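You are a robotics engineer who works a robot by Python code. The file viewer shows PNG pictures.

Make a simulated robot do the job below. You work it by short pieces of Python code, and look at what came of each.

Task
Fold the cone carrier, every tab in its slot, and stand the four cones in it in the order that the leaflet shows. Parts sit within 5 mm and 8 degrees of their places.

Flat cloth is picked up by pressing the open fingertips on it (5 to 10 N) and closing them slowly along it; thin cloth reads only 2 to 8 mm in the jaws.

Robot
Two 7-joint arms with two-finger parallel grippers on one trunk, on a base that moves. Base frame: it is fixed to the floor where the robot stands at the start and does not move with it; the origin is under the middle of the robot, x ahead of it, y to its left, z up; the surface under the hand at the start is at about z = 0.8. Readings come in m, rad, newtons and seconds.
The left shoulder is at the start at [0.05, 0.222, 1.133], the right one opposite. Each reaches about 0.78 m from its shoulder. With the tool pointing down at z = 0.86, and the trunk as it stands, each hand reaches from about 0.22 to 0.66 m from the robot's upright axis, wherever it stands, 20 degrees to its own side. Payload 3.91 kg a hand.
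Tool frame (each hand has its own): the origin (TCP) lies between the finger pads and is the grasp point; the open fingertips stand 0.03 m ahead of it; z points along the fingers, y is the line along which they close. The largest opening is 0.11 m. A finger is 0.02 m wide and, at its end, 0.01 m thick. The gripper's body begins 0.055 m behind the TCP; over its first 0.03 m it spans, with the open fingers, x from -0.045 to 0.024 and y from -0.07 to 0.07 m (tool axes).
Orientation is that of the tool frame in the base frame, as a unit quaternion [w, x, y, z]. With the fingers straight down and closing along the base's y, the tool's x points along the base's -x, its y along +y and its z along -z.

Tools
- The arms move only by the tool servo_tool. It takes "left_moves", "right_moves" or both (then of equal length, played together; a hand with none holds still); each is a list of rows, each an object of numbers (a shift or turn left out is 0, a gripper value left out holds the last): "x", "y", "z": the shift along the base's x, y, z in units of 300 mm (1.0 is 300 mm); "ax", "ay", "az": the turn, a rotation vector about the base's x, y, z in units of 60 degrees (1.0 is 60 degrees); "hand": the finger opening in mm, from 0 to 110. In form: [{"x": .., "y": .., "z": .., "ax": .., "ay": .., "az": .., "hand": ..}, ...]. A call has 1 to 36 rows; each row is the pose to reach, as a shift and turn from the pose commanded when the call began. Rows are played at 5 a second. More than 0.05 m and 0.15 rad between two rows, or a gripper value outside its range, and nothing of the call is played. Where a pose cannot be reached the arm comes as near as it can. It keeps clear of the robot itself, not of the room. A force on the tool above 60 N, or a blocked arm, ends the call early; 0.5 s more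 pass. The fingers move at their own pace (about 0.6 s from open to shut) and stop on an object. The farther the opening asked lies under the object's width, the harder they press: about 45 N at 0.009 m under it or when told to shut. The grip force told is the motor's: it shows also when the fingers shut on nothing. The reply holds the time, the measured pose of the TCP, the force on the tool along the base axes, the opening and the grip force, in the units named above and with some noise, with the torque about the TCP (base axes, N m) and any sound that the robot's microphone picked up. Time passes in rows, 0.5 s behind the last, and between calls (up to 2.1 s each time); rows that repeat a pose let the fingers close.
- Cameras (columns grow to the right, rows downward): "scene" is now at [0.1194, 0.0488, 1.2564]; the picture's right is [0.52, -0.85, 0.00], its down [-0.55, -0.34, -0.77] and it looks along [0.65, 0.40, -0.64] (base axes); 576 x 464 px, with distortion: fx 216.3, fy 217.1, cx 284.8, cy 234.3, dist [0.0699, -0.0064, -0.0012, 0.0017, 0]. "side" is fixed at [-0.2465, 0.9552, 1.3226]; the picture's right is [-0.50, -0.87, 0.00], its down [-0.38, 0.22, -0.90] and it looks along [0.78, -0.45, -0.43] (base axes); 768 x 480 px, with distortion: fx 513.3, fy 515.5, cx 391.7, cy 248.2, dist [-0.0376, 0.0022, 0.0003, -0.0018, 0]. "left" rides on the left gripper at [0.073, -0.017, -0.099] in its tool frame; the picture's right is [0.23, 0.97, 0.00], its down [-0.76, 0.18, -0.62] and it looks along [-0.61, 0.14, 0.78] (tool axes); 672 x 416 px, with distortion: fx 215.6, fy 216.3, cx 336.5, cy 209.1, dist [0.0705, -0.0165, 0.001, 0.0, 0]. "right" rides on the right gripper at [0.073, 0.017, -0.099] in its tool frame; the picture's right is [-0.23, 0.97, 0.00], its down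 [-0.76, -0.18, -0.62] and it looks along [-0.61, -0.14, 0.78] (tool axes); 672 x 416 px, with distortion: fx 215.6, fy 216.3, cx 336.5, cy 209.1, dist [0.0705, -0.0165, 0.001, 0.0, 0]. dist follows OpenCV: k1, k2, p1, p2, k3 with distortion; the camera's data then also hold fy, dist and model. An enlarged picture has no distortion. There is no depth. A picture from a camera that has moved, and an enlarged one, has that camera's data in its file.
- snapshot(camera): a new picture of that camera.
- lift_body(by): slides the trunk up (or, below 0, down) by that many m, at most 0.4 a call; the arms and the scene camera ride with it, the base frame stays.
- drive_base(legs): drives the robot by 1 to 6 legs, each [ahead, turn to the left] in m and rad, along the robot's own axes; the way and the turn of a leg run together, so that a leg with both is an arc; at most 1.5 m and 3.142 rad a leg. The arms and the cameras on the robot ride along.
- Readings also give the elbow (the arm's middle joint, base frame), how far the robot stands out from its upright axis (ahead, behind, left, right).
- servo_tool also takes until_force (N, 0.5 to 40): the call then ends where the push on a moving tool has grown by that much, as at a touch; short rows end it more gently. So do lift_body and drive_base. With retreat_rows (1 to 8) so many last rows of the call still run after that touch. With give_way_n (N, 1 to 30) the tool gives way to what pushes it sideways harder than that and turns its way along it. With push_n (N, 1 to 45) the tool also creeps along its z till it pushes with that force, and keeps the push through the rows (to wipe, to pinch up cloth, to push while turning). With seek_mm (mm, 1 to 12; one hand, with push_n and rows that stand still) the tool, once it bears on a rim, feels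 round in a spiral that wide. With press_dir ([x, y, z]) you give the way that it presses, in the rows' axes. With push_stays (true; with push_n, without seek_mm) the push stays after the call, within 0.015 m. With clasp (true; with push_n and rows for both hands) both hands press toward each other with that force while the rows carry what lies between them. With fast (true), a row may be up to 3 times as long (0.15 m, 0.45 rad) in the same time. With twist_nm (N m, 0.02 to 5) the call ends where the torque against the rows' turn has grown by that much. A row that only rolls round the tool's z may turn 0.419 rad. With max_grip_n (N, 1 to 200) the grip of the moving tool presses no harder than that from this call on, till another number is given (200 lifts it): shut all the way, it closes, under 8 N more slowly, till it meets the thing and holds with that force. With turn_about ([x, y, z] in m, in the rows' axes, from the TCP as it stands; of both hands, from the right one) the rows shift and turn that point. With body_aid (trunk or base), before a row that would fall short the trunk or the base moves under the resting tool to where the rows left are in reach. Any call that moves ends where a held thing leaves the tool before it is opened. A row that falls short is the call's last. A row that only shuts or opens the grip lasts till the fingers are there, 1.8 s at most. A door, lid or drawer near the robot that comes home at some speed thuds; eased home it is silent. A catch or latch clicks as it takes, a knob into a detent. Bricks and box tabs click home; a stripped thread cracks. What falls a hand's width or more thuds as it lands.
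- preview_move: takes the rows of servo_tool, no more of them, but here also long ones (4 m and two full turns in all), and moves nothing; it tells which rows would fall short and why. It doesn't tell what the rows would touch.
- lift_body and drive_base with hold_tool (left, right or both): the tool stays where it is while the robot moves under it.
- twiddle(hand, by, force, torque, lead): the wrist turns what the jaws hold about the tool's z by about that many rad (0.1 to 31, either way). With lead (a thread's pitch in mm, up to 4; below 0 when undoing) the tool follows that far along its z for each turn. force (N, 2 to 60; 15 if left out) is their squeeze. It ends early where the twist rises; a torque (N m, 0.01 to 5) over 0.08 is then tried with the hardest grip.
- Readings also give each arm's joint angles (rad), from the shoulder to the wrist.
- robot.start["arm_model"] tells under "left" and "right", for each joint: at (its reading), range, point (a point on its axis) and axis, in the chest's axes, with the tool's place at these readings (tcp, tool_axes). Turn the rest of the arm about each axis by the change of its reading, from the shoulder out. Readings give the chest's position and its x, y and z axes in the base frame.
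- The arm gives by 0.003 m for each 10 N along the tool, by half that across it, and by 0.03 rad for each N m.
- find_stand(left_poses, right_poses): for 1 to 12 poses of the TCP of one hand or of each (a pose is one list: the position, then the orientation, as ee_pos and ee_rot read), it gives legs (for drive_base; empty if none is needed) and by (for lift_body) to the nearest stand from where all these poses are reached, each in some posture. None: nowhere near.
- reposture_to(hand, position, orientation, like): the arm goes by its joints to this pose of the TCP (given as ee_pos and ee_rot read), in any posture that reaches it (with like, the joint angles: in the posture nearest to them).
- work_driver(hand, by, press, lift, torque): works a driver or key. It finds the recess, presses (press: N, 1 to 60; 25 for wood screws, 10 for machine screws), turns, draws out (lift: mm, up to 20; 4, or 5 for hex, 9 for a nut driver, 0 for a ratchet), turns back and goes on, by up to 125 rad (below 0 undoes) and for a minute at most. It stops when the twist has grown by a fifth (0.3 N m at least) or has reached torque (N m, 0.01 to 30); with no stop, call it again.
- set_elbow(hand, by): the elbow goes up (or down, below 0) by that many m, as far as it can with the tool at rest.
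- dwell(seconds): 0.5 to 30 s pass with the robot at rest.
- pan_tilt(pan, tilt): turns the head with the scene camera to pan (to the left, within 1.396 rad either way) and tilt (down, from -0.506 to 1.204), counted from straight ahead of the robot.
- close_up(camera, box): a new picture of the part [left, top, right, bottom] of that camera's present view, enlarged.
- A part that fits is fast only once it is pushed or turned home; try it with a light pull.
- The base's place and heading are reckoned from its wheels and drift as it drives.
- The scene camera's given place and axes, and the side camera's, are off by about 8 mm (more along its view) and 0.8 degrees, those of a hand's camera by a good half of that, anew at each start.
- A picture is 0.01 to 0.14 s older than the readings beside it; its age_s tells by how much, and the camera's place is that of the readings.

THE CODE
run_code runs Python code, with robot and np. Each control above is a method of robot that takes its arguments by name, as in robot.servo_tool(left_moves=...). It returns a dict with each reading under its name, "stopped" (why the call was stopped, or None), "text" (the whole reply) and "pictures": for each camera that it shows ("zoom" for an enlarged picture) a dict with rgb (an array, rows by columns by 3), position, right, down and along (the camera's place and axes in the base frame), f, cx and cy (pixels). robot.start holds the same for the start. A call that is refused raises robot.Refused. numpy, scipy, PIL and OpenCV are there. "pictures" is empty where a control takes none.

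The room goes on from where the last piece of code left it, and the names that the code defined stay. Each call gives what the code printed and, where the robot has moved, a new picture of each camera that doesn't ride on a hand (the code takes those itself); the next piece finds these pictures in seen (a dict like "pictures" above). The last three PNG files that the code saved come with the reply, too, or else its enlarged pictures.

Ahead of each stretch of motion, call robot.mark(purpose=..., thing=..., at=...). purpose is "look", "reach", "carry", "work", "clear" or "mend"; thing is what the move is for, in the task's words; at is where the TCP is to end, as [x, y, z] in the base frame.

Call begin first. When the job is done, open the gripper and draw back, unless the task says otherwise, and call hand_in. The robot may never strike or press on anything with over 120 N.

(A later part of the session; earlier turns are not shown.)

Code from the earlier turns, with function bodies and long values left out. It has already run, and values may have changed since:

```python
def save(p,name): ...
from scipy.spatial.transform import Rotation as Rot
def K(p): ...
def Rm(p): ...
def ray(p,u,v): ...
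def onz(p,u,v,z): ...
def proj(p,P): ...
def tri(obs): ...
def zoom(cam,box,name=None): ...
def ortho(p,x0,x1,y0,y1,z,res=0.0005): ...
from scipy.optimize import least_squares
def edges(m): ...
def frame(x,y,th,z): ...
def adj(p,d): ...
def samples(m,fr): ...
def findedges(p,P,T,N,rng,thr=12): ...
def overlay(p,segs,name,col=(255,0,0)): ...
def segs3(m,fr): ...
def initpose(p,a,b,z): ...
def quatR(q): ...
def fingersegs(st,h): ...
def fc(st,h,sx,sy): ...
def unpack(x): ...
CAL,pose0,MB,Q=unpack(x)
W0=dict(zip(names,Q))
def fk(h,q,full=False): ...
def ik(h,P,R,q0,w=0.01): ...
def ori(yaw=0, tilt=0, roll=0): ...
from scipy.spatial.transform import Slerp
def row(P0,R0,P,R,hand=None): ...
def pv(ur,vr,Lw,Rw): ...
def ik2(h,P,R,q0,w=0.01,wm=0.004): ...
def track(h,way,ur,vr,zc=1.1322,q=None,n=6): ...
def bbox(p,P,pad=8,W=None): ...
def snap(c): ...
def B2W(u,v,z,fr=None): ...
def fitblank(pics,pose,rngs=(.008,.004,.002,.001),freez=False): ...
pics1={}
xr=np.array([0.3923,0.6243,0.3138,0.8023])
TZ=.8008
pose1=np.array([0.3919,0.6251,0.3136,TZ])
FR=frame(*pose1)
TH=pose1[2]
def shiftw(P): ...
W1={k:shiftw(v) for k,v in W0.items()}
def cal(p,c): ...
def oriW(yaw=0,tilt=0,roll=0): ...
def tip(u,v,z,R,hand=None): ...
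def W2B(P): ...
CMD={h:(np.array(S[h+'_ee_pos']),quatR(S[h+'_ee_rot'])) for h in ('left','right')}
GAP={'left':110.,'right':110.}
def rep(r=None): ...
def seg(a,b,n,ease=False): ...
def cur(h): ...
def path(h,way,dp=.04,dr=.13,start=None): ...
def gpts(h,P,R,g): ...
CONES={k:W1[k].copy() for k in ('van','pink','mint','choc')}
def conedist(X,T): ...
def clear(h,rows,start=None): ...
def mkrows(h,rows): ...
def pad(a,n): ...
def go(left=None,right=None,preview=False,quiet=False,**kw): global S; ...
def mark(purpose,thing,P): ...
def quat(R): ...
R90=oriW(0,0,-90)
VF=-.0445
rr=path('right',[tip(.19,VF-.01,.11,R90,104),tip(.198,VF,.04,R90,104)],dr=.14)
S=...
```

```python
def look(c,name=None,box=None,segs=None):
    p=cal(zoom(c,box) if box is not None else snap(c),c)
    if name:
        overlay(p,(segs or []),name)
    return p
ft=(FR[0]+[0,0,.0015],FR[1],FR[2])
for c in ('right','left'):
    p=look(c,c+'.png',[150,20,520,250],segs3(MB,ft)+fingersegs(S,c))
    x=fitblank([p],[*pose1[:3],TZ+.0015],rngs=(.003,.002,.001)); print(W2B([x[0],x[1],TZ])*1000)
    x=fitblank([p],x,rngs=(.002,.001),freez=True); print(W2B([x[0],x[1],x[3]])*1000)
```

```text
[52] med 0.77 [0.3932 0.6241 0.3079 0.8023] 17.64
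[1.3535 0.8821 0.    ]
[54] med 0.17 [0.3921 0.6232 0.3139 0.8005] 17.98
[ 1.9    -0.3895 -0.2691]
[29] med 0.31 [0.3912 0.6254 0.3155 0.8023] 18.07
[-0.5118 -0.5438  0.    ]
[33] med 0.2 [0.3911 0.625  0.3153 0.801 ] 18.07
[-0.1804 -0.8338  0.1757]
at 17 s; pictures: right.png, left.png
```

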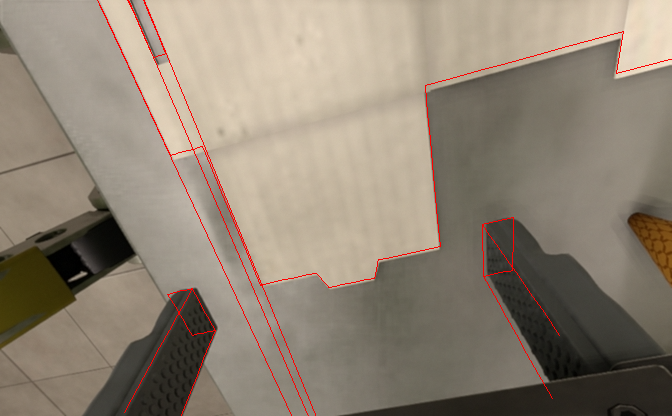

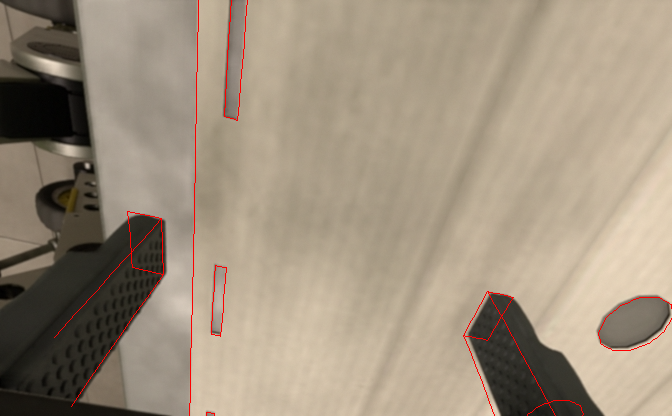

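```python
ll=path('left',[tip(-.045,VF,.004,R90,50)+(4,)])
rr=path('right',[tip(.2005,VF+.0003,.003,R90,97)+(4,)])
mark('reach','base and right end flap of the cone carrier',rr[-1][0]); go(left=ll,right=rr)
mark('work','hold down the base of the cone carrier',tip(-.045,VF,.0015,R90)[0])
go(left=[cur('left')]*4,push_n=15,push_stays=True)
mark('reach','right end flap of the cone carrier',tip(.2005,VF,0,R90)[0])
go(right=[cur('right')]*2,push_n=3)
p=look('right','right.png',[200,60,480,240],segs3(MB,ft))
```

```text
t 18.4 stopped None
  left tip [-44.2 -44.    3.2] z [-0.002 -0.001 -1.   ] F(u,v,z) [-0.3  0.3  0. ] M [ 0.01 -0.04 -0.02] gap 50.1 gf 0.0 q [ 1.38  0.81 -1.69  1.83  1.38 -1.36 -0.51]
  right tip [199.8 -43.8   2.8] z [-0.004  0.002 -1.   ] F(u,v,z) [ 0.2 -0.4 -0.9] M [-0.02  0.02  0.03] gap 97.2 gf 0.1 q [ 1.49  0.39 -1.83  1.66 -1.67  1.29 -0.29]
  > left joints allow a turn about the tool's z of: [2.443, -3.491]
  > right joints allow a turn about the tool's z of: [3.316, -2.618]
t 19.4 stopped None
  left tip [-45.7 -44.6   1. ] z [ 0.  0. -1.] F(u,v,z) [-3.7 -2.5 15.9] M [-0.05  0.05  0.02] gap 50.1 gf 0.0 q [ 1.37  0.8  -1.69  1.82  1.37 -1.35 -0.51]
  right tip [199.4 -45.3   2.5] z [-0.001  0.004 -1.   ] F(u,v,z) [-0.2 -0.6 -0.6] M [-0.01  0.    0.01] gap 97.2 gf 0.0 q [ 1.49  0.39 -1.83  1.66 -1.67  1.29 -0.29]
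  > left joints allow a turn about the tool's z of: [2.443, -3.491]
t 20.2 stopped None
  left tip [-45.7 -44.6   1. ] z [ 0.  0. -1.] F(u,v,z) [-2.4 -3.4 14.9] M [-0.1   0.09  0.02] gap 50.1 gf 0.0 q [ 1.37  0.8  -1.69  1.83  1.37 -1.35 -0.51]
  right tip [200.4 -44.7   0.8] z [-0.001  0.004 -1.   ] F(u,v,z) [-0.2 -0.3  0.5] M [ 0.   -0.02 -0.01] gap 97.2 gf 0.1 q [ 1.48  0.38 -1.83  1.66 -1.68  1.29 -0.29]
  > right joints allow a turn about the tool's z of: [3.316, -2.618]
at 20 s; pictures: scene, side, right.png
```

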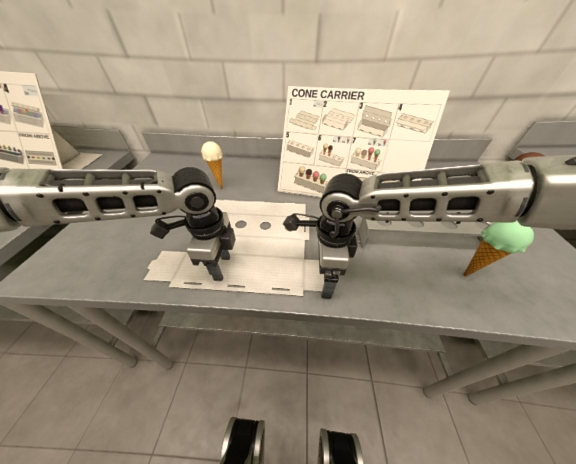

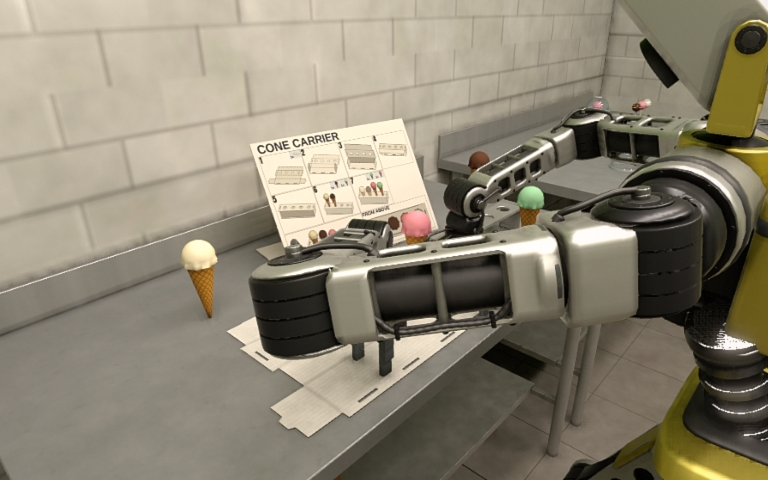

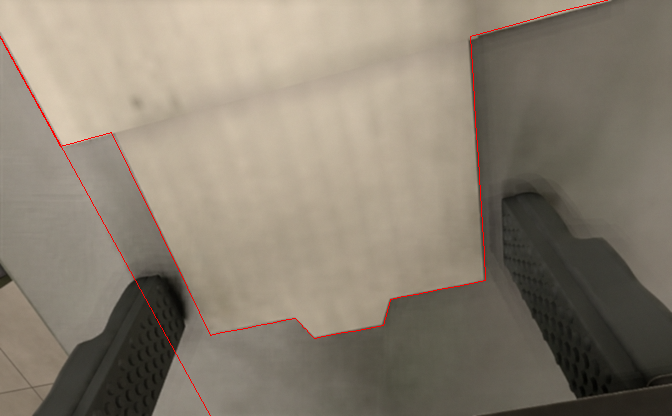

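```python
go(right=[cur('right')]*4,push_n=4)
if S['right_contact_force'][2]>2:
    c=cur('right'); go(right=[(c[0],c[1],60.)]*2,max_grip_n=10)
p=look('right','right.png',[200,60,480,240],segs3(MB,ft))
```

```text
t 21.2 stopped None
  left tip [-45.7 -44.6   1. ] z [ 0.  0. -1.] F(u,v,z) [-3.7 -3.  14.5] M [-0.12  0.02  0.  ] gap 50.1 gf 0.1 q [ 1.37  0.8  -1.69  1.82  1.37 -1.35 -0.51]
  right tip [200.  -44.8  -1.6] z [ 0.002  0.004 -1.   ] F(u,v,z) [0.8 1.  5.1] M [-0.01 -0.1   0.02] gap 96.9 gf 0.1 q [ 1.48  0.38 -1.83  1.66 -1.68  1.28 -0.28]
  > right joints allow a turn about the tool's z of: [3.316, -2.618]
t 22.6 stopped None
  left tip [-45.6 -44.5   1. ] z [ 0.  0. -1.] F(u,v,z) [-2.6 -2.8 14.8] M [-0.08  0.07 -0.02] gap 50.1 gf 0.0 q [ 1.37  0.8  -1.69  1.82  1.37 -1.35 -0.51]
  right tip [200.1 -44.9  -1.6] z [ 0.002  0.001 -1.   ] F(u,v,z) [0.7 0.5 2.5] M [-0.14  0.   -0.03] gap 84.9 gf 11.5 q [ 1.48  0.38 -1.83  1.66 -1.68  1.29 -0.28]
  > right joints allow a turn about the tool's z of: [3.316, -2.618]
at 23 s; pictures: scene, side, right.png
```

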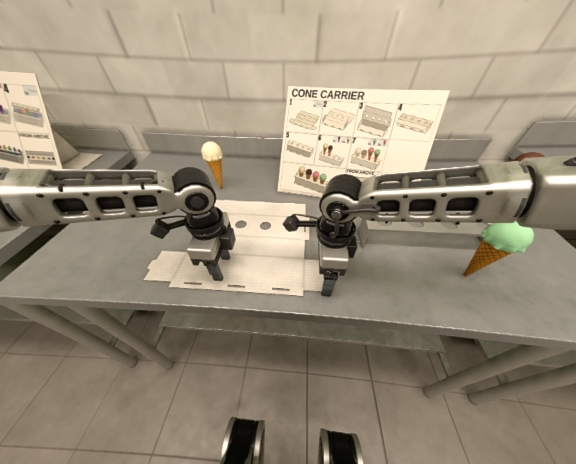

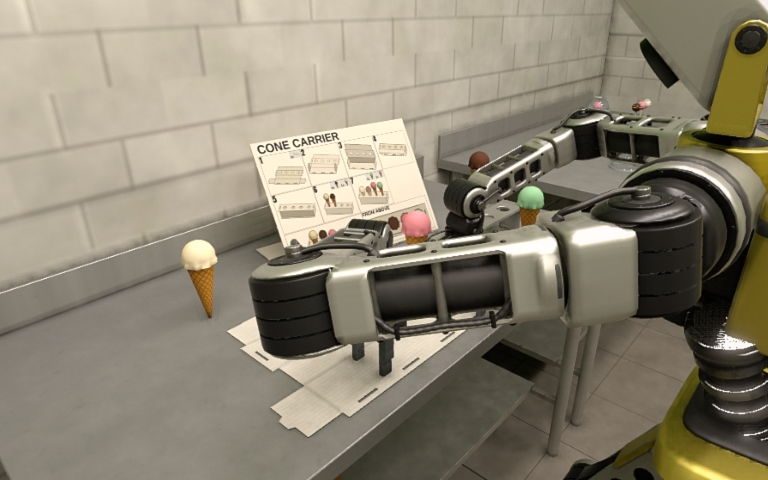

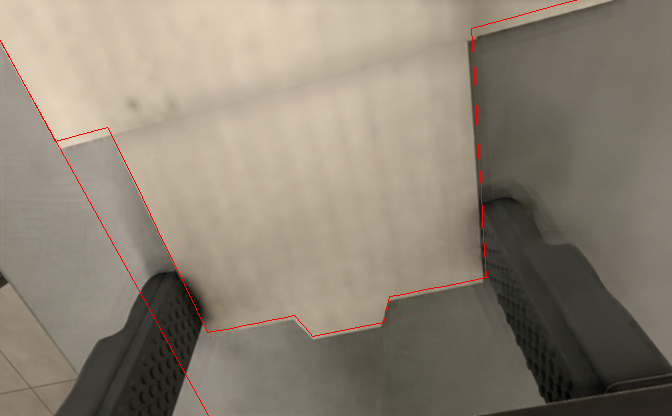

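```python
def arcflap(s,deg,R,g,uh=.1505,r=.055,off=.005,z0=-.001):
    a=np.radians(deg); return tip(s*(uh+r*np.cos(a)-off),VF,z0+r*np.sin(a),R,g)
rr=[arcflap(1,d,R90,60.) for d in (4,10,19,29,39,49,56,60)]
mark('work','fold up the right end flap of the cone carrier',rr[-1][0]); go(right=rr)
p=look('right','right.png',[150,20,520,250])
p=look('scene','scene.png',[260,210,380,310])
```

```text
t 24.5 stopped None
  left tip [-45.4 -44.3   1. ] z [ 0.  0. -1.] F(u,v,z) [-1.9 -1.5 14.3] M [-0.05  0.08  0.01] gap 50.1 gf 0.1 q [ 1.37  0.8  -1.69  1.82  1.37 -1.35 -0.51]
  right tip [174.3 -43.6  45.3] z [-0.002 -0.011 -1.   ] F(u,v,z) [ 3.5 -0.7  2.2] M [-0.05 -0.14  0.04] gap 85.4 gf 8.1 q [ 1.55  0.31 -1.77  1.64 -1.6   1.38 -0.25]
  > right joints allow a turn about the tool's z of: [3.142, -2.618]
at 25 s; pictures: scene, side, right.png, scene.png
```

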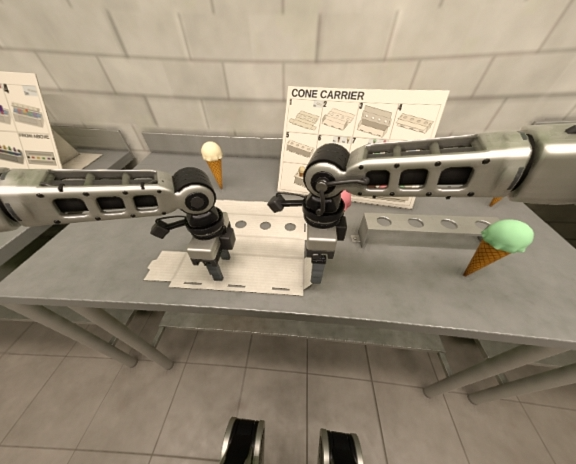

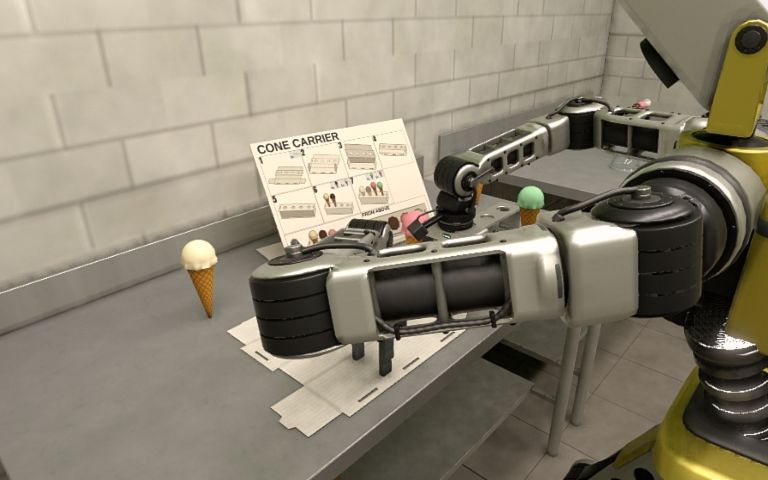

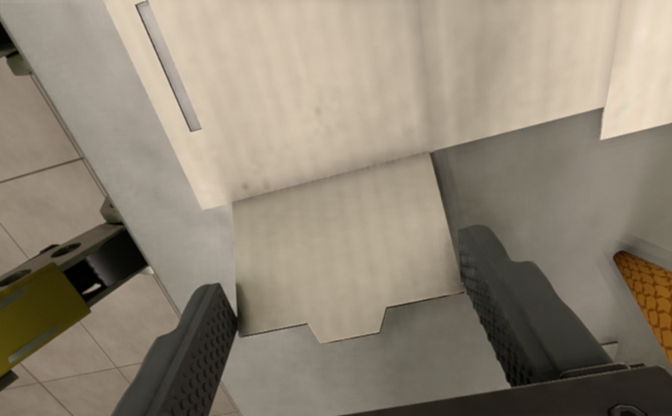

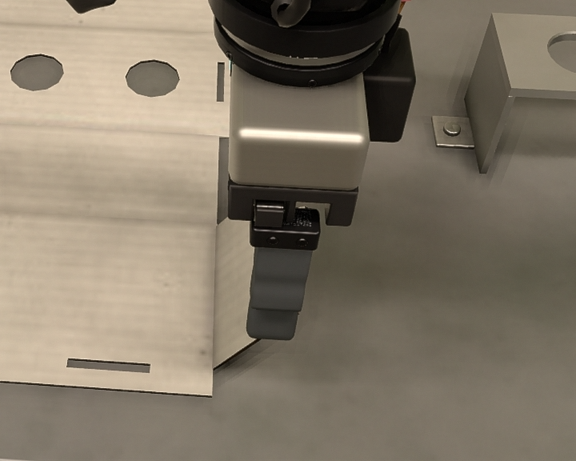

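```python
TK=.0015; LB=.150; H=.065; WD=.089
def flapP(s,deg,r,v,face=1,fr=None,uh=None):
    a=np.radians(deg); uh=uh or LB
    return B2W(s*(uh+r*np.cos(a)-face*TK/2*np.sin(a)),v,TK/2+r*np.sin(a)+face*TK/2*np.cos(a),fr)
FO=[(0,-.0875),(.0635,-.0875),(.0635,VF-.0147),(.0725,VF-.0112),(.0725,VF+.0112),(.0635,VF+.0147),(.0635,-.0015),(0,-.0015)]
def chainvz(s,a1,a2,a3,face=1):
    p=np.array([0,TK/2]);a=np.radians(a1)
    for ln,nx in ((H,a2),(WD,a3),(9,0)):
        d=np.array([np.cos(a),np.sin(a)])
        if s<=ln+1e-9: return p+s*d+face*TK/2*np.array([-d[1],d[0]])
        p=p+ln*d; s-=ln; a+=np.radians(nx)
def panel(k,a1,a2,a3):
    p=np.array([0,TK/2]);a=np.radians(a1)
    for ln,nx in ((H,a2),(WD,a3))[:k]:
        p=p+ln*np.array([np.cos(a),np.sin(a)]); a+=np.radians(nx)
    return p,np.array([np.cos(a),np.sin(a)])
def chainP(k,u,s,ang,face=1,fr=None):
    p,d=panel(k,*ang); q=p+s*d+face*TK/2*np.array([-d[1],d[0]]); return B2W(u,q[0],q[1],fr)
def model(fl,fr_,ang,face=1,fr=None):
    Sg=[]
    def poly(P,close=False):
        P=list(P)+([P[0]] if close else []); Sg.extend(zip(P[:-1],P[1:]))
    poly([B2W(u,v,TK,fr) for u,v in [(-LB,0),(-LB,-.1013),(LB,-.1013),(LB,0)]],1)
    for c in (-.1,0,.1): poly([B2W(c+a*.02,-.0893+b*.0024,TK,fr) for a,b in [(-1,-1),(-1,1),(1,1),(1,-1)]],1)
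    poly([flapP(-1,fl,r,v,face,fr) for r,v in FO]); poly([flapP(1,fr_,r,v,face,fr) for r,v in FO])
    C=lambda k,L_,cl=1: poly([chainP(k,u,s,ang,face,fr) for u,s in L_],cl)
    C(0,[(-LB,0),(-LB,H),(LB,H),(LB,0)],0); C(1,[(-.162,-.0013),(-.162,WD+.0013),(.162,WD+.0013),(.162,-.0013)])
    for c in (-.108,-.036,.036,.108): C(1,[(c+.01675*np.cos(t),.0453+.01675*np.sin(t)) for t in np.arange(12)*np.pi/6])
    for c in (-LB,LB): C(1,[(c+a*.0021,.0453+b*.0172) for a,b in [(-1,-1),(-1,1),(1,1),(1,-1)]])
    e=[(-LB,0),(-LB,H)]
    for c in (-.1,0,.1): e+=[(c-.017,H),(c-.016,H+.002),(c+.016,H+.002),(c+.017,H)]
    C(2,e+[(LB,H),(LB,0)],0)
    return Sg
def fitflap(p,s,clicks,base=None,face=1):
    # clicks: {index in FO: uv}; base: [((u,v),uv)]
    def res(x):
        fr=(FR[0]+x[1]*FR[1]+x[2]*FR[2]+[0,0,x[3]],FR[1],FR[2]); r=[x[1:]/np.array([.002,.002,.001])]
        for i,uv in clicks.items(): r.append(proj(p,flapP(s,x[0],*FO[i],face,fr))[0]-uv)
        for b,uv in base or []: r.append(proj(p,B2W(*b,TK,fr))[0]-uv)
        return np.concatenate(r)
    q=least_squares(res,[60,0,0,0],x_scale=[1,1e-3,1e-3,1e-3]); print('angle %.1f'%q.x[0],'shift',(q.x[1:]*1000).round(1),'res',q.fun[3:].round(1)); return q.x
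p=look('right',None,[150,20,520,250])
x=fitflap(p,1,{1:(239,336),3:(319,343),4:(380,331),6:(466,293),0:(233,201),7:(430,152)},[((LB,-.1013),(203,210))])
overlay(p,model(0,x[0],(0,0,0)),'z1.png')
```

```text
angle 57.8 shift [ 2.   0.7 -1.8] res [-1.   0.7  1.1  0.5  0.6  1.  -0.2 -1.7 -0.9  0.5 -0.3 -1.2  0.5  0.6]
at 25 s; pictures: z1.png
```

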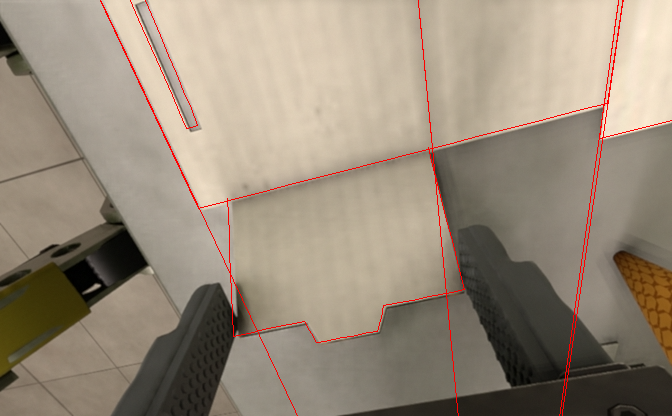

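```python
c=cur('right')
rr=[(c[0],c[1],97.),(c[0],c[1],97.)]+[tip(.186,VF,.044,R90,97),tip(.203,VF,.038,R90,97),tip(.216,VF,.030,R90,97)]
go(right=rr,preview=True)
mark('reach','outer side of the right end flap',rr[-1][0]); go(right=rr)
p=look('right','right.png',[150,20,520,250])
```

```text
right 5 rows; clearance mm {'pink': 17, 'table': 30}
every row is in reach
t 27.2 stopped None
  left tip [-45.3 -44.2   1. ] z [ 0.  0. -1.] F(u,v,z) [-2.4 -2.4 15.1] M [-0.09  0.08  0.02] gap 50.1 gf 0.1 q [ 1.37  0.8  -1.69  1.82  1.37 -1.35 -0.51]
  right tip [215.3 -43.6  27.8] z [-0.001  0.002 -1.   ] F(u,v,z) [-0.3 -0.1 -0.4] M [-0.01 -0.02 -0.01] gap 97.1 gf 0.3 q [ 1.53  0.44 -1.79  1.71 -1.64  1.34 -0.3 ]
  > right joints allow a turn about the tool's z of: [3.316, -2.618]
at 27 s; pictures: scene, side, right.png
```

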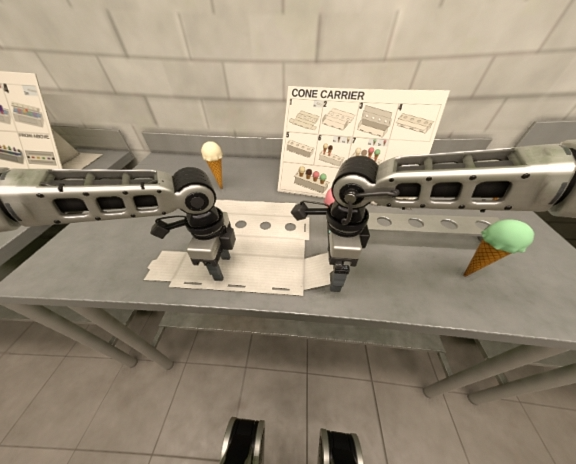

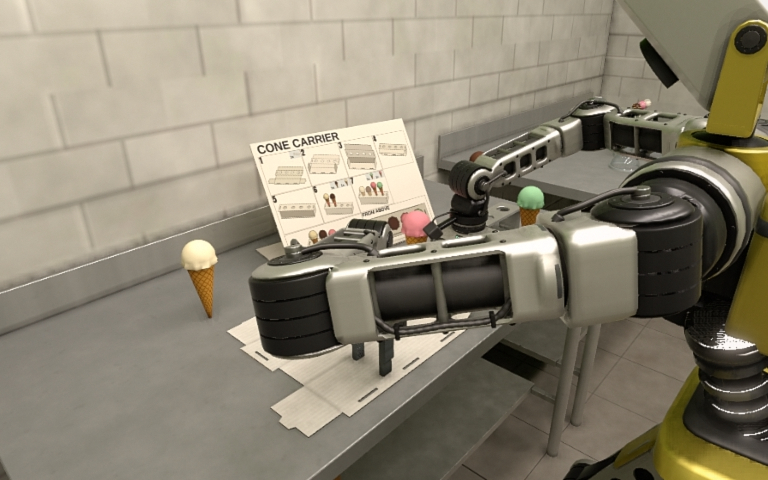

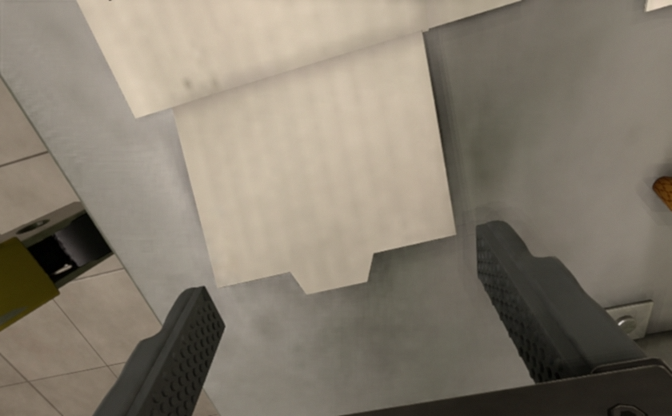

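```python
x=fitflap(p,1,{1:(218,287),3:(306,294),4:(367,282),6:(455,235),0:(174,108),7:(423,32)},[((LB,-.1013),(135,118))])
overlay(p,model(0,x[0],(0,0,0)),'z1.png')
```

```text
angle 29.2 shift [ 2.6  1.7 -1.9] res [ 0.2  1.2  0.3  0.7  0.6 -0.4  0.6  0.2 -2.  -1.1 -1.5 -1.2  1.8  1. ]
at 27 s; pictures: z1.png
```

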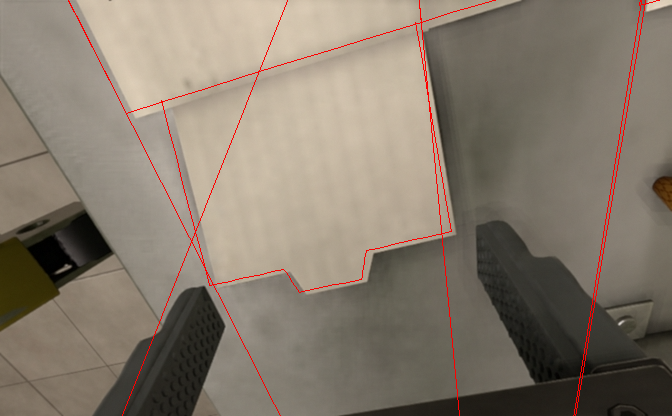

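```python
def pushflap(s,deg,R,g=50.,uh=.152,z0=-.0005):
    a=np.radians(deg)
    if deg<=90: u=uh+.0635*np.cos(a)+TK/2*np.sin(a); z=.0635*np.sin(a)-.013
    else: u=uh+.0505*np.cos(a)+TK/2*np.sin(a); z=.0505*np.sin(a)
    return tip(s*(u+.010),VF,z+z0+.002,R,g)
rr=[tip(.223,VF,.021,R90,97),tip(.224,VF,.017,R90,75),tip(.223,VF,.017,R90,50)]+[pushflap(1,d,R90) for d in (31,43,56,69,82,95,106,113,117,117)]
go(right=rr,preview=True)
mark('work','fold up the right end flap of the cone carrier',rr[-1][0]); go(right=rr)
p=look('right','right.png',[150,20,520,250])
p2=look('scene','scene.png',[250,210,350,300])
```

```text
right 13 rows; clearance mm {'pink': 17, 'table': 17}
every row is in reach
t 33.1 stopped None
  left tip [-45.2 -44.2   1. ] z [ 0.  0. -1.] F(u,v,z) [-3.4 -2.3 16. ] M [-0.09  0.06 -0.01] gap 50.1 gf 0.1 q [ 1.37  0.8  -1.69  1.82  1.37 -1.35 -0.51]
  right tip [138.9 -43.8  45.4] z [ 0.001 -0.004 -1.   ] F(u,v,z) [0.7 0.1 0.7] M [-0.01 -0.04  0.03] gap 52.2 gf 0.0 q [ 1.53  0.22 -1.75  1.56 -1.61  1.39 -0.23]
  > right joints allow a turn about the tool's z of: [3.142, -2.618]
at 33 s; pictures: scene, side, right.png, scene.png
```

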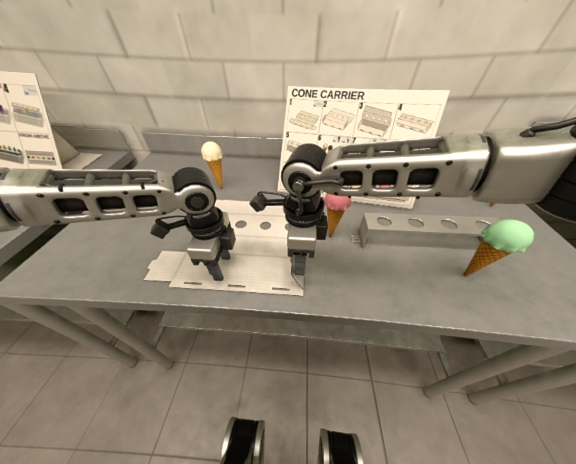

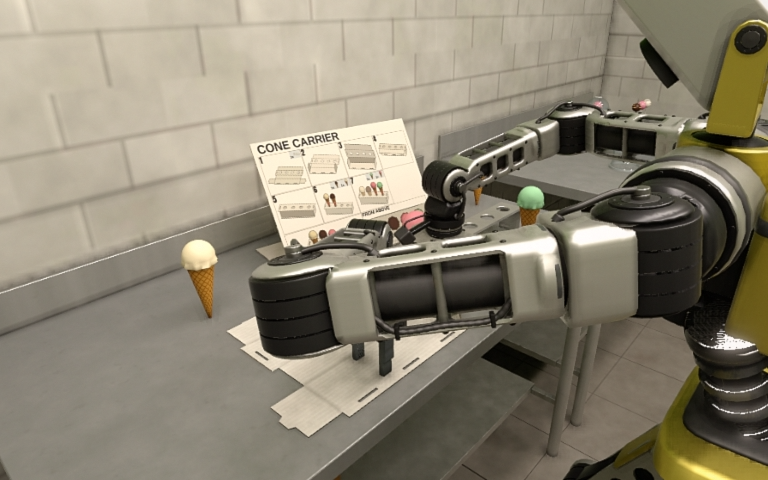

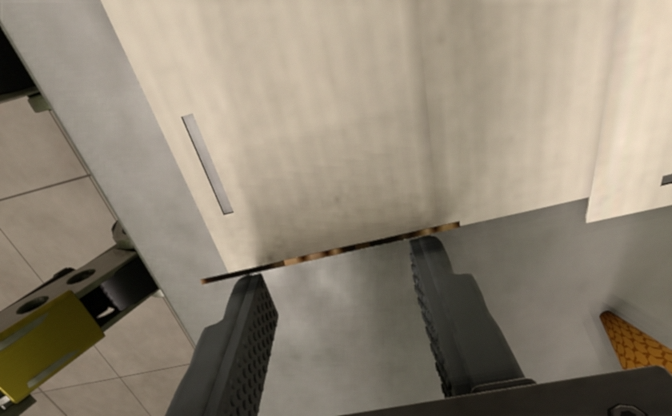

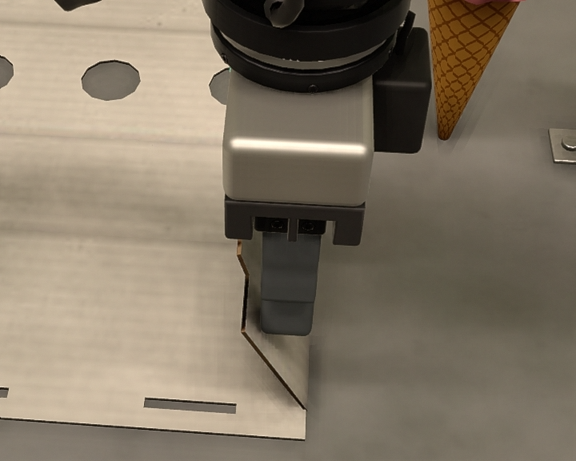

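```python
x=fitflap(p2,1,{1:(243.5,331),0:(305,408),2:(247,275)},[((LB,-.1013),(305,437))],face=0)
x=fitflap(p,1,{1:(202,281),6:(459,224)},[((.12,-.0917),(223,214)),((.08,-.0917),(181,117)),((.162,.0637),(586,222))],face=0)
rr=[pushflap(1,d,R90) for d in (108,98)]+[tip(.168,VF,.051,R90,50),tip(.174,VF,.051,R90,50)]
mark('clear','right end flap of the cone carrier',rr[-1][0]); go(right=rr)
p=look('right','right.png',[150,20,520,250])
p2=look('scene','scene.png',[265,225,345,300])
```

```text
angle 116.0 shift [ 0.1  0.8 -0.7] res [-0.6 -0.2  0.6  1.4  0.2 -2.  -0.1  0.7]
angle 115.9 shift [ 1.  -0.3 -1.9] res [-1.8  0.6  1.9 -0.3  0.9  0.4  0.3 -1.6 -1.6  1.7]
t 34.4 stopped None
  left tip [-45.2 -44.2   1. ] z [ 0.  0. -1.] F(u,v,z) [-1.3 -2.6 15.7] M [-0.09  0.07  0.01] gap 50.1 gf 0.1 q [ 1.37  0.8  -1.69  1.82  1.37 -1.35 -0.51]
  right tip [173.  -43.8  48.6] z [-0.002 -0.004 -1.   ] F(u,v,z) [ 0.2 -0.8 -0.3] M [-0.04 -0.02  0.01] gap 50.4 gf 0.0 q [ 1.55  0.32 -1.75  1.65 -1.61  1.39 -0.25]
  > right joints allow a turn about the tool's z of: [3.142, -2.618]
at 34 s; pictures: scene, side, right.png, scene.png
```

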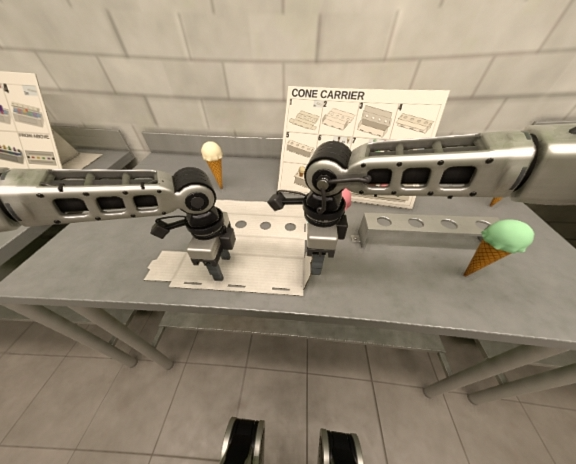

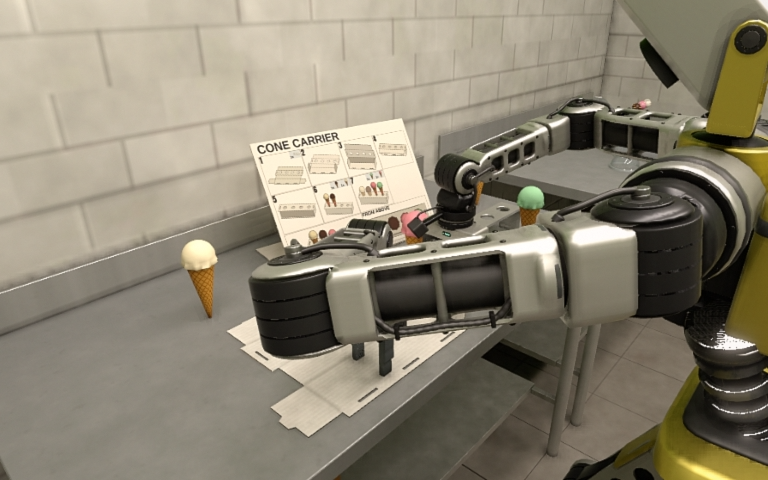

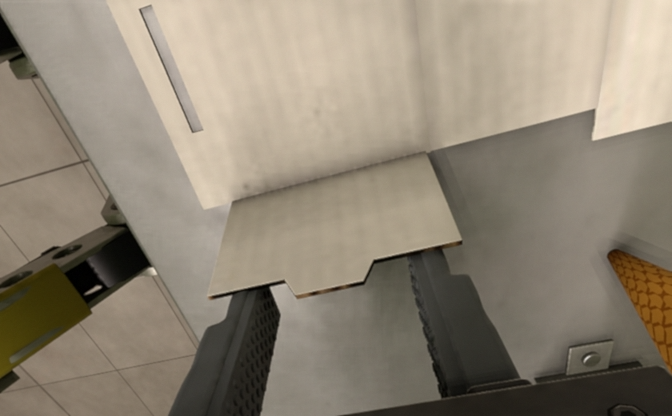

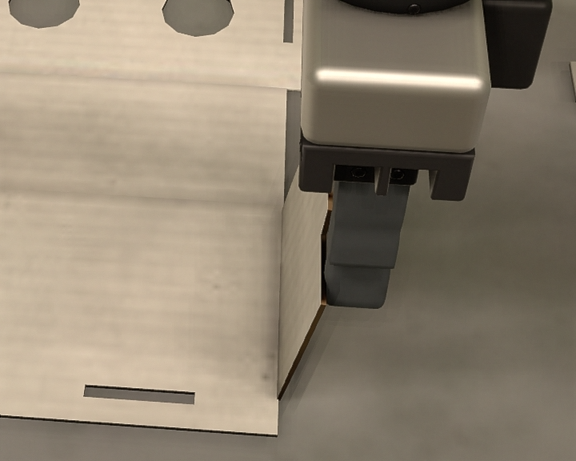

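```python
x=fitflap(p2,1,{1:(323,303),0:(278.5,398)},[((LB,-.1013),(277,434))],face=0)
x=fitflap(p,1,{1:(208,295),6:(461,241),3:(297,295),4:(363,282),0:(233,201),7:(426,152)},[((LB,-.1013),(204,209)),((.162,.0637),(592,140))],face=1)
p3=look('scene','scene.png',[295,245,335,290])
p4=look('right','right.png',[240,140,420,220])
```

```text
angle 79.8 shift [0.1 0.4 0.1] res [ 0.  -0.1 -0.3  1.1  0.3 -0.9]
angle 79.5 shift [ 2.3 -0.3 -1.5] res [-0.4  2.   2.  -0.8 -1.7  0.8  1.8 -1.2 -0.7 -0.7 -0.5 -1.9  0.3  0.7 -1.8  1.3]
at 34 s; pictures: scene.png, right.png
```

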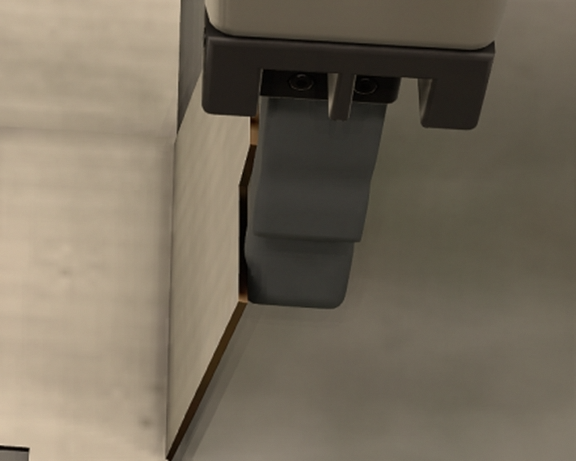

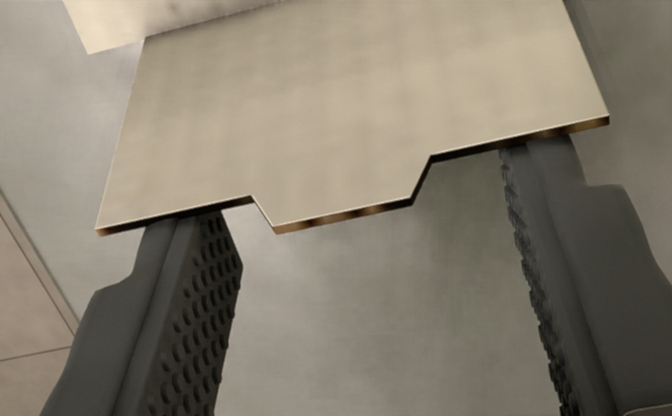

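```python
rr=[pushflap(1,d,R90) for d in (70,60,52)]
mark('clear','right end flap of the cone carrier',rr[-1][0]); go(right=rr)
p=look('right','right.png',[150,20,520,250])
p2=look('scene','scene.png',[275,230,355,305])
```

```text
t 35.3 stopped None
  left tip [-45.2 -44.2   1. ] z [ 0.  0. -1.] F(u,v,z) [-1.5 -2.3 14. ] M [-0.12  0.05  0.07] gap 50.1 gf 0.1 q [ 1.37  0.8  -1.69  1.82  1.37 -1.35 -0.51]
  right tip [200.2 -42.8  36.8] z [-0.    -0.003 -1.   ] F(u,v,z) [-0.5  0.6  0.2] M [ 0.01  0.03 -0.02] gap 50.4 gf 0.0 q [ 1.53  0.4  -1.77  1.69 -1.63  1.37 -0.28]
  > right joints allow a turn about the tool's z of: [3.316, -2.618]
at 35 s; pictures: scene, side, right.png, scene.png
```

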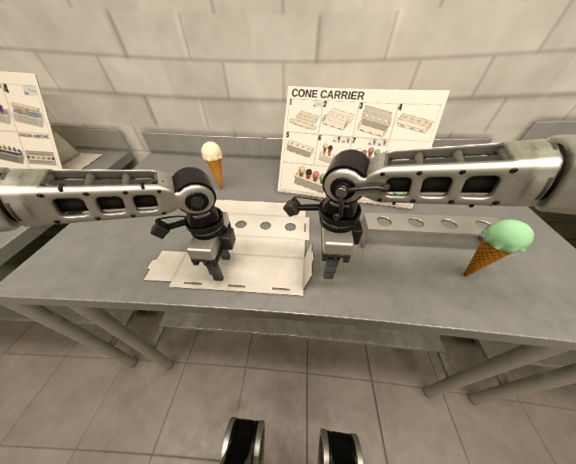

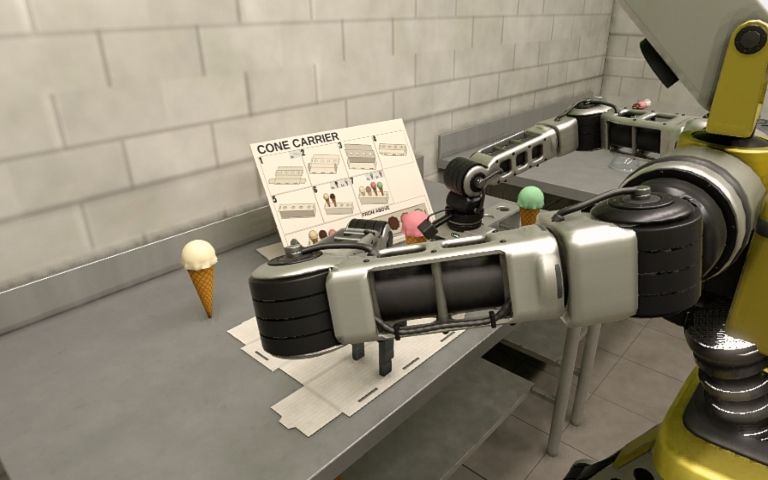

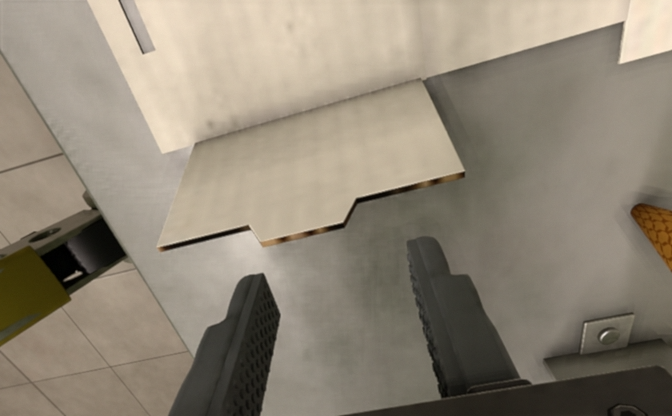

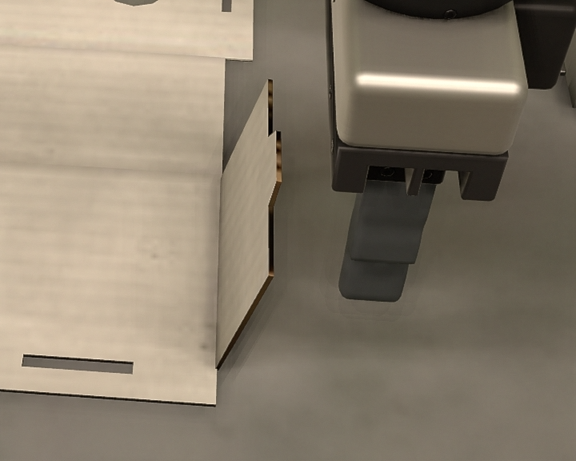

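```python
x=fitflap(p2,1,{1:(271.5,275),0:(218,368),6:(270,80),4:(279,133)},[((LB,-.1013),(215.5,404))],face=0)
x=fitflap(p,1,{1:(157,247),6:(464,172),3:(261,241),4:(344,222),0:(194,143),7:(421,79)},[((LB,-.1013),(162,153)),((.162,.0637),(618,64))],face=1)
```

```text
angle 76.8 shift [ 0.3  0.9 -1.5] res [ 0.1  0.9 -1.1  1.9  0.6 -0.8 -0.1 -2.3  0.5 -0.1]
angle 77.0 shift [ 1.7  0.2 -1.1] res [-0.6  0.7  1.9 -1.  -1.2  1.3  0.5  0.   0.8 -1.  -0.5 -2.   0.6  0.8 -1.7  1.1]
at 35 s; pictures: none, as the robot has not moved
```

```python
def pushflap(s,deg,R,g=50.,uh=.150,z0=-.0005,r=.053):
    a=np.radians(deg)
    if deg<=90: u=uh+.0635*np.cos(a)+TK/2*np.sin(a); z=.0635*np.sin(a)-(.0635-r)
    else: u=uh+r*np.cos(a)+TK/2*np.sin(a); z=r*np.sin(a)-TK/2*np.cos(a)
    return tip(s*(u+.010),VF,z+z0+TK/2,R,g)
def cornerangle(h,s,z0=-.0005):
    b=W2B(np.array(S[h+'_ee_pos'])+.03*quatR(S[h+'_ee_rot'])[:,2]); du=s*b[0]-.01-.15; dz=b[2]-z0-TK/2
    return np.degrees(np.arctan2(dz,du)+np.arcsin(TK/2/np.hypot(du,dz)))
rr=[pushflap(1,d,R90) for d in (64,79,94,108,119,126,129.5)]
go(right=rr,preview=True)
mark('work','fold up the right end flap of the cone carrier',rr[-1][0]); go(right=rr)
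print(cornerangle('right',1))
p=look('right','right.png',[150,20,520,250])
p2=look('scene','scene.png',[255,230,335,305])
```

```text
right 7 rows; clearance mm {'pink': 19, 'table': 41}
every row is in reach
t 37.2 stopped None
  left tip [-43.4 -43.7   1.6] z [ 0.  0. -1.] F(u,v,z) [-1.9 -3.2 14.3] M [-0.13  0.05  0.02] gap 50.1 gf 0.1 q [ 1.36  0.8  -1.69  1.82  1.36 -1.35 -0.51]
  right tip [126.5 -45.   39.9] z [-0.001 -0.006 -1.   ] F(u,v,z) [ 0.9 -0.4  0.1] M [-0.03 -0.04  0.06] gap 50.4 gf 0.1 q [ 1.51  0.17 -1.75  1.52 -1.62  1.38 -0.22]
  > right joints allow a turn about the tool's z of: [3.142, -2.793]
131.05500096110785
at 37 s; pictures: scene, side, right.png, scene.png
```

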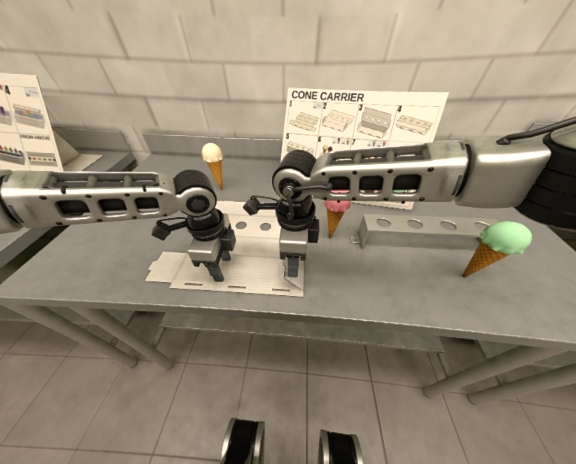

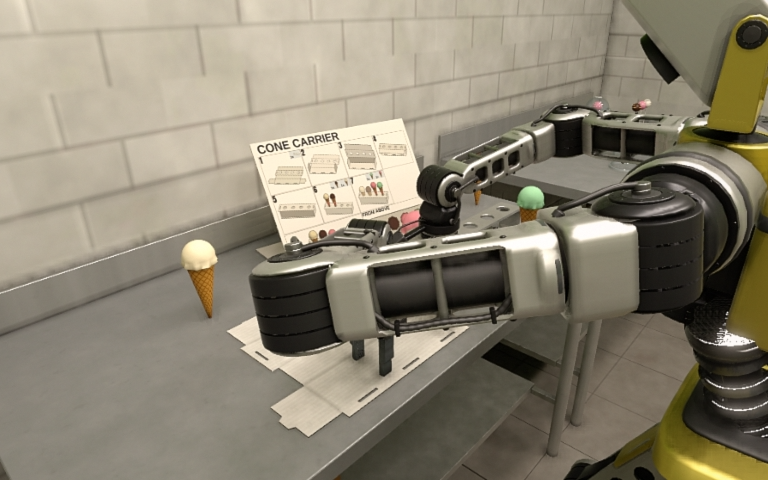

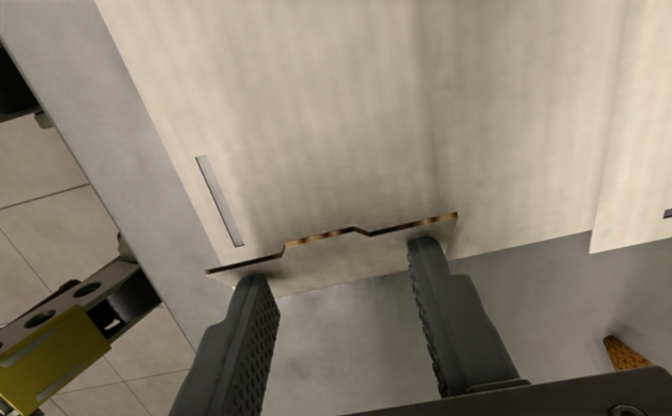

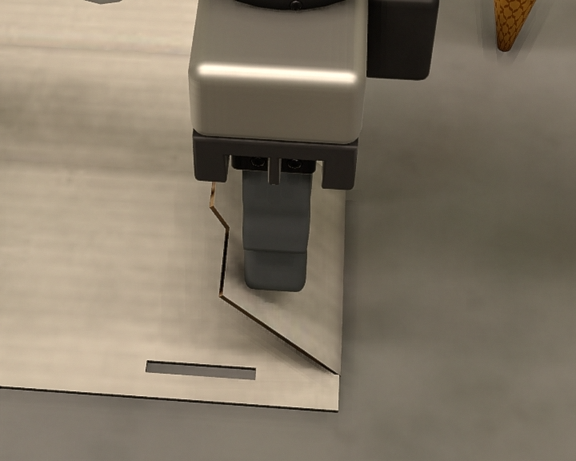

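```python
print(S['chest position'],S['robot x, y, heading'],S['trunk travel left (down, up)'])
x=fitflap(p2,1,{1:(221,295),0:(338,374),3:(212,207),2:(228,228)},[((LB,-.1013),(338,409))],face=0)
rr=[pushflap(1,d,R90) for d in (120,106,92,82,78)]
mark('clear','right end flap of the cone carrier',rr[-1][0]); go(right=rr)
p=look('right','right.png',[150,20,520,250])
p2=look('scene','scene.png',[270,230,350,305])
```

```text
[-0.0106, 0.3463, 1.1379] [-0.0115, 0.3452, 0.305] [-0.375, 0.107]
angle 131.7 shift [ 0.1  0.7 -1. ] res [-0.1  0.3  0.9  1.4 -0.6 -0.9 -0.2 -1.4  0.   0.4]
t 38.4 stopped None
  left tip [-43.4 -43.7   1.6] z [ 0.  0. -1.] F(u,v,z) [-1.7 -2.1 15.1] M [-0.16  0.05  0.03] gap 50.1 gf 0.0 q [ 1.36  0.8  -1.69  1.82  1.36 -1.35 -0.51]
  right tip [172.4 -44.1  49.9] z [ 0.001 -0.004 -1.   ] F(u,v,z) [-0.4 -0.1 -0.2] M [ 0.   -0.02  0.  ] gap 50.4 gf 0.0 q [ 1.54  0.32 -1.75  1.64 -1.62  1.39 -0.25]
  > right joints allow a turn about the tool's z of: [3.316, -2.618]
at 38 s; pictures: scene, side, right.png, scene.png
```

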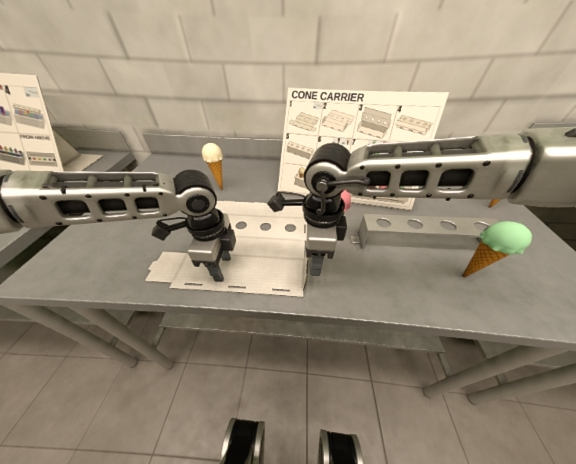

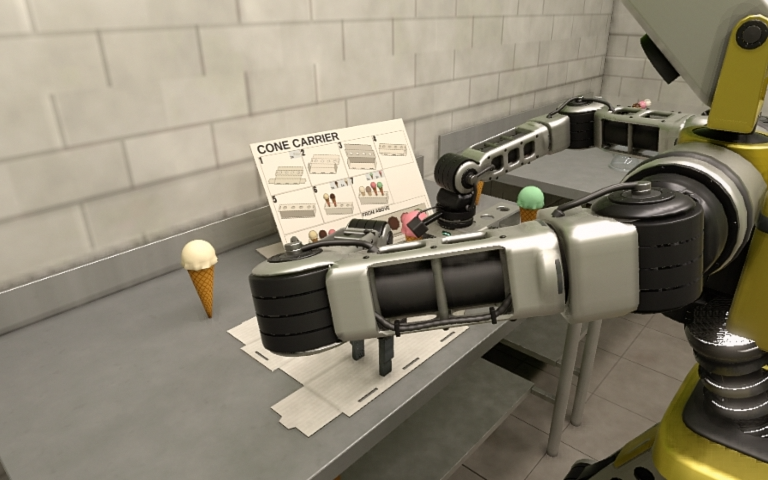

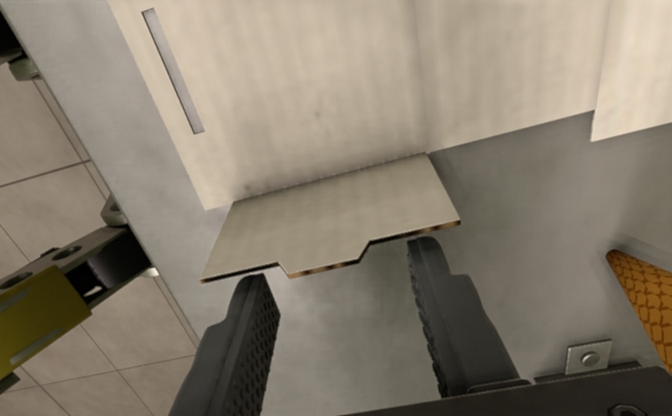

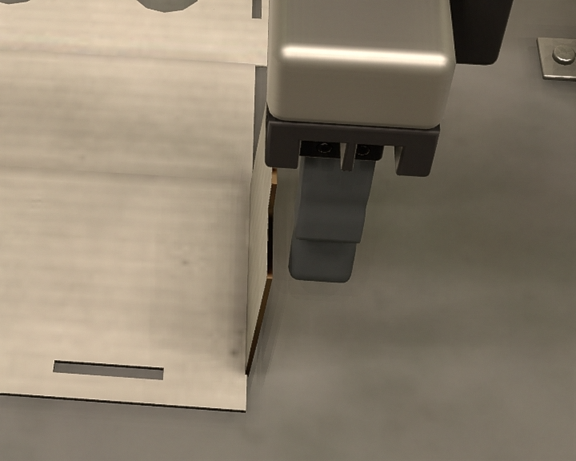

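```python
x=fitflap(p2,1,{1:(269.5,275),0:(247.5,374)},[((LB,-.1013),(245.5,410))],face=0)
x=fitflap(p,1,{1:(200.5,279),6:(460,221),3:(288,275),4:(360,259),0:(234,202),7:(426,153)},[((LB,-.1013),(205,210)),((.162,.0637),(591,141))],face=1)
```

```text
angle 86.4 shift [0.3 0.4 0.5] res [-0.1  1.3 -0.5  0.4  0.6 -1.6]
angle 86.1 shift [ 2.1  0.8 -1.6] res [-1.2  1.7  2.3 -1.1 -0.   0.2  0.1 -0.  -0.4 -0.8 -0.4 -1.8  0.7  0.6 -1.6  1.4]
at 38 s; pictures: none, as the robot has not moved
```

```python
rr=[pushflap(1,d,R90) for d in (92,108,121,130,134,135.5)]
go(right=rr,preview=True)
mark('work','fold up the right end flap of the cone carrier',rr[-1][0]); go(right=rr)
print(cornerangle('right',1))
p2=look('scene','scene0.png',[255,230,335,305])
rr=[pushflap(1,d,R90) for d in (125,110,95,85,80)]
mark('clear','right end flap of the cone carrier',rr[-1][0]); go(right=rr)
p=look('right','right.png',[150,20,520,250])
p3=look('scene','scene.png',[270,230,350,305])
```

```text
right 6 rows; clearance mm {'pink': 20, 'table': 37}
every row is in reach
t 40.0 stopped None
  left tip [-43.3 -43.8   1.6] z [ 0.  0. -1.] F(u,v,z) [-1.7 -2.9 14.3] M [-0.13  0.05  0.04] gap 50.1 gf 0.0 q [ 1.36  0.8  -1.69  1.82  1.36 -1.35 -0.51]
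  right tip [121.6 -42.5  36.3] z [-0.001 -0.006 -1.   ] F(u,v,z) [ 1.1 -0.1  1. ] M [-0.02 -0.03  0.02] gap 50.4 gf 0.7 q [ 1.5   0.15 -1.75  1.5  -1.63  1.38 -0.22]
  > right joints allow a turn about the tool's z of: [3.142, -2.793]
137.62264988193203
t 41.3 stopped None
  left tip [-43.3 -43.8   1.6] z [ 0.  0. -1.] F(u,v,z) [-1.  -2.2 13.8] M [-0.08  0.05 -0.02] gap 50.1 gf 0.0 q [ 1.36  0.8  -1.69  1.82  1.36 -1.35 -0.51]
  right tip [170.5 -43.6  51.3] z [ 0.001 -0.004 -1.   ] F(u,v,z) [-0.2 -0.  -0.2] M [ 0.02  0.   -0.02] gap 50.4 gf 0.0 q [ 1.54  0.32 -1.74  1.64 -1.62  1.4  -0.24]
  > right joints allow a turn about the tool's z of: [3.491, -2.618]
at 41 s; pictures: scene, side, scene0.png, right.png, scene.png
```

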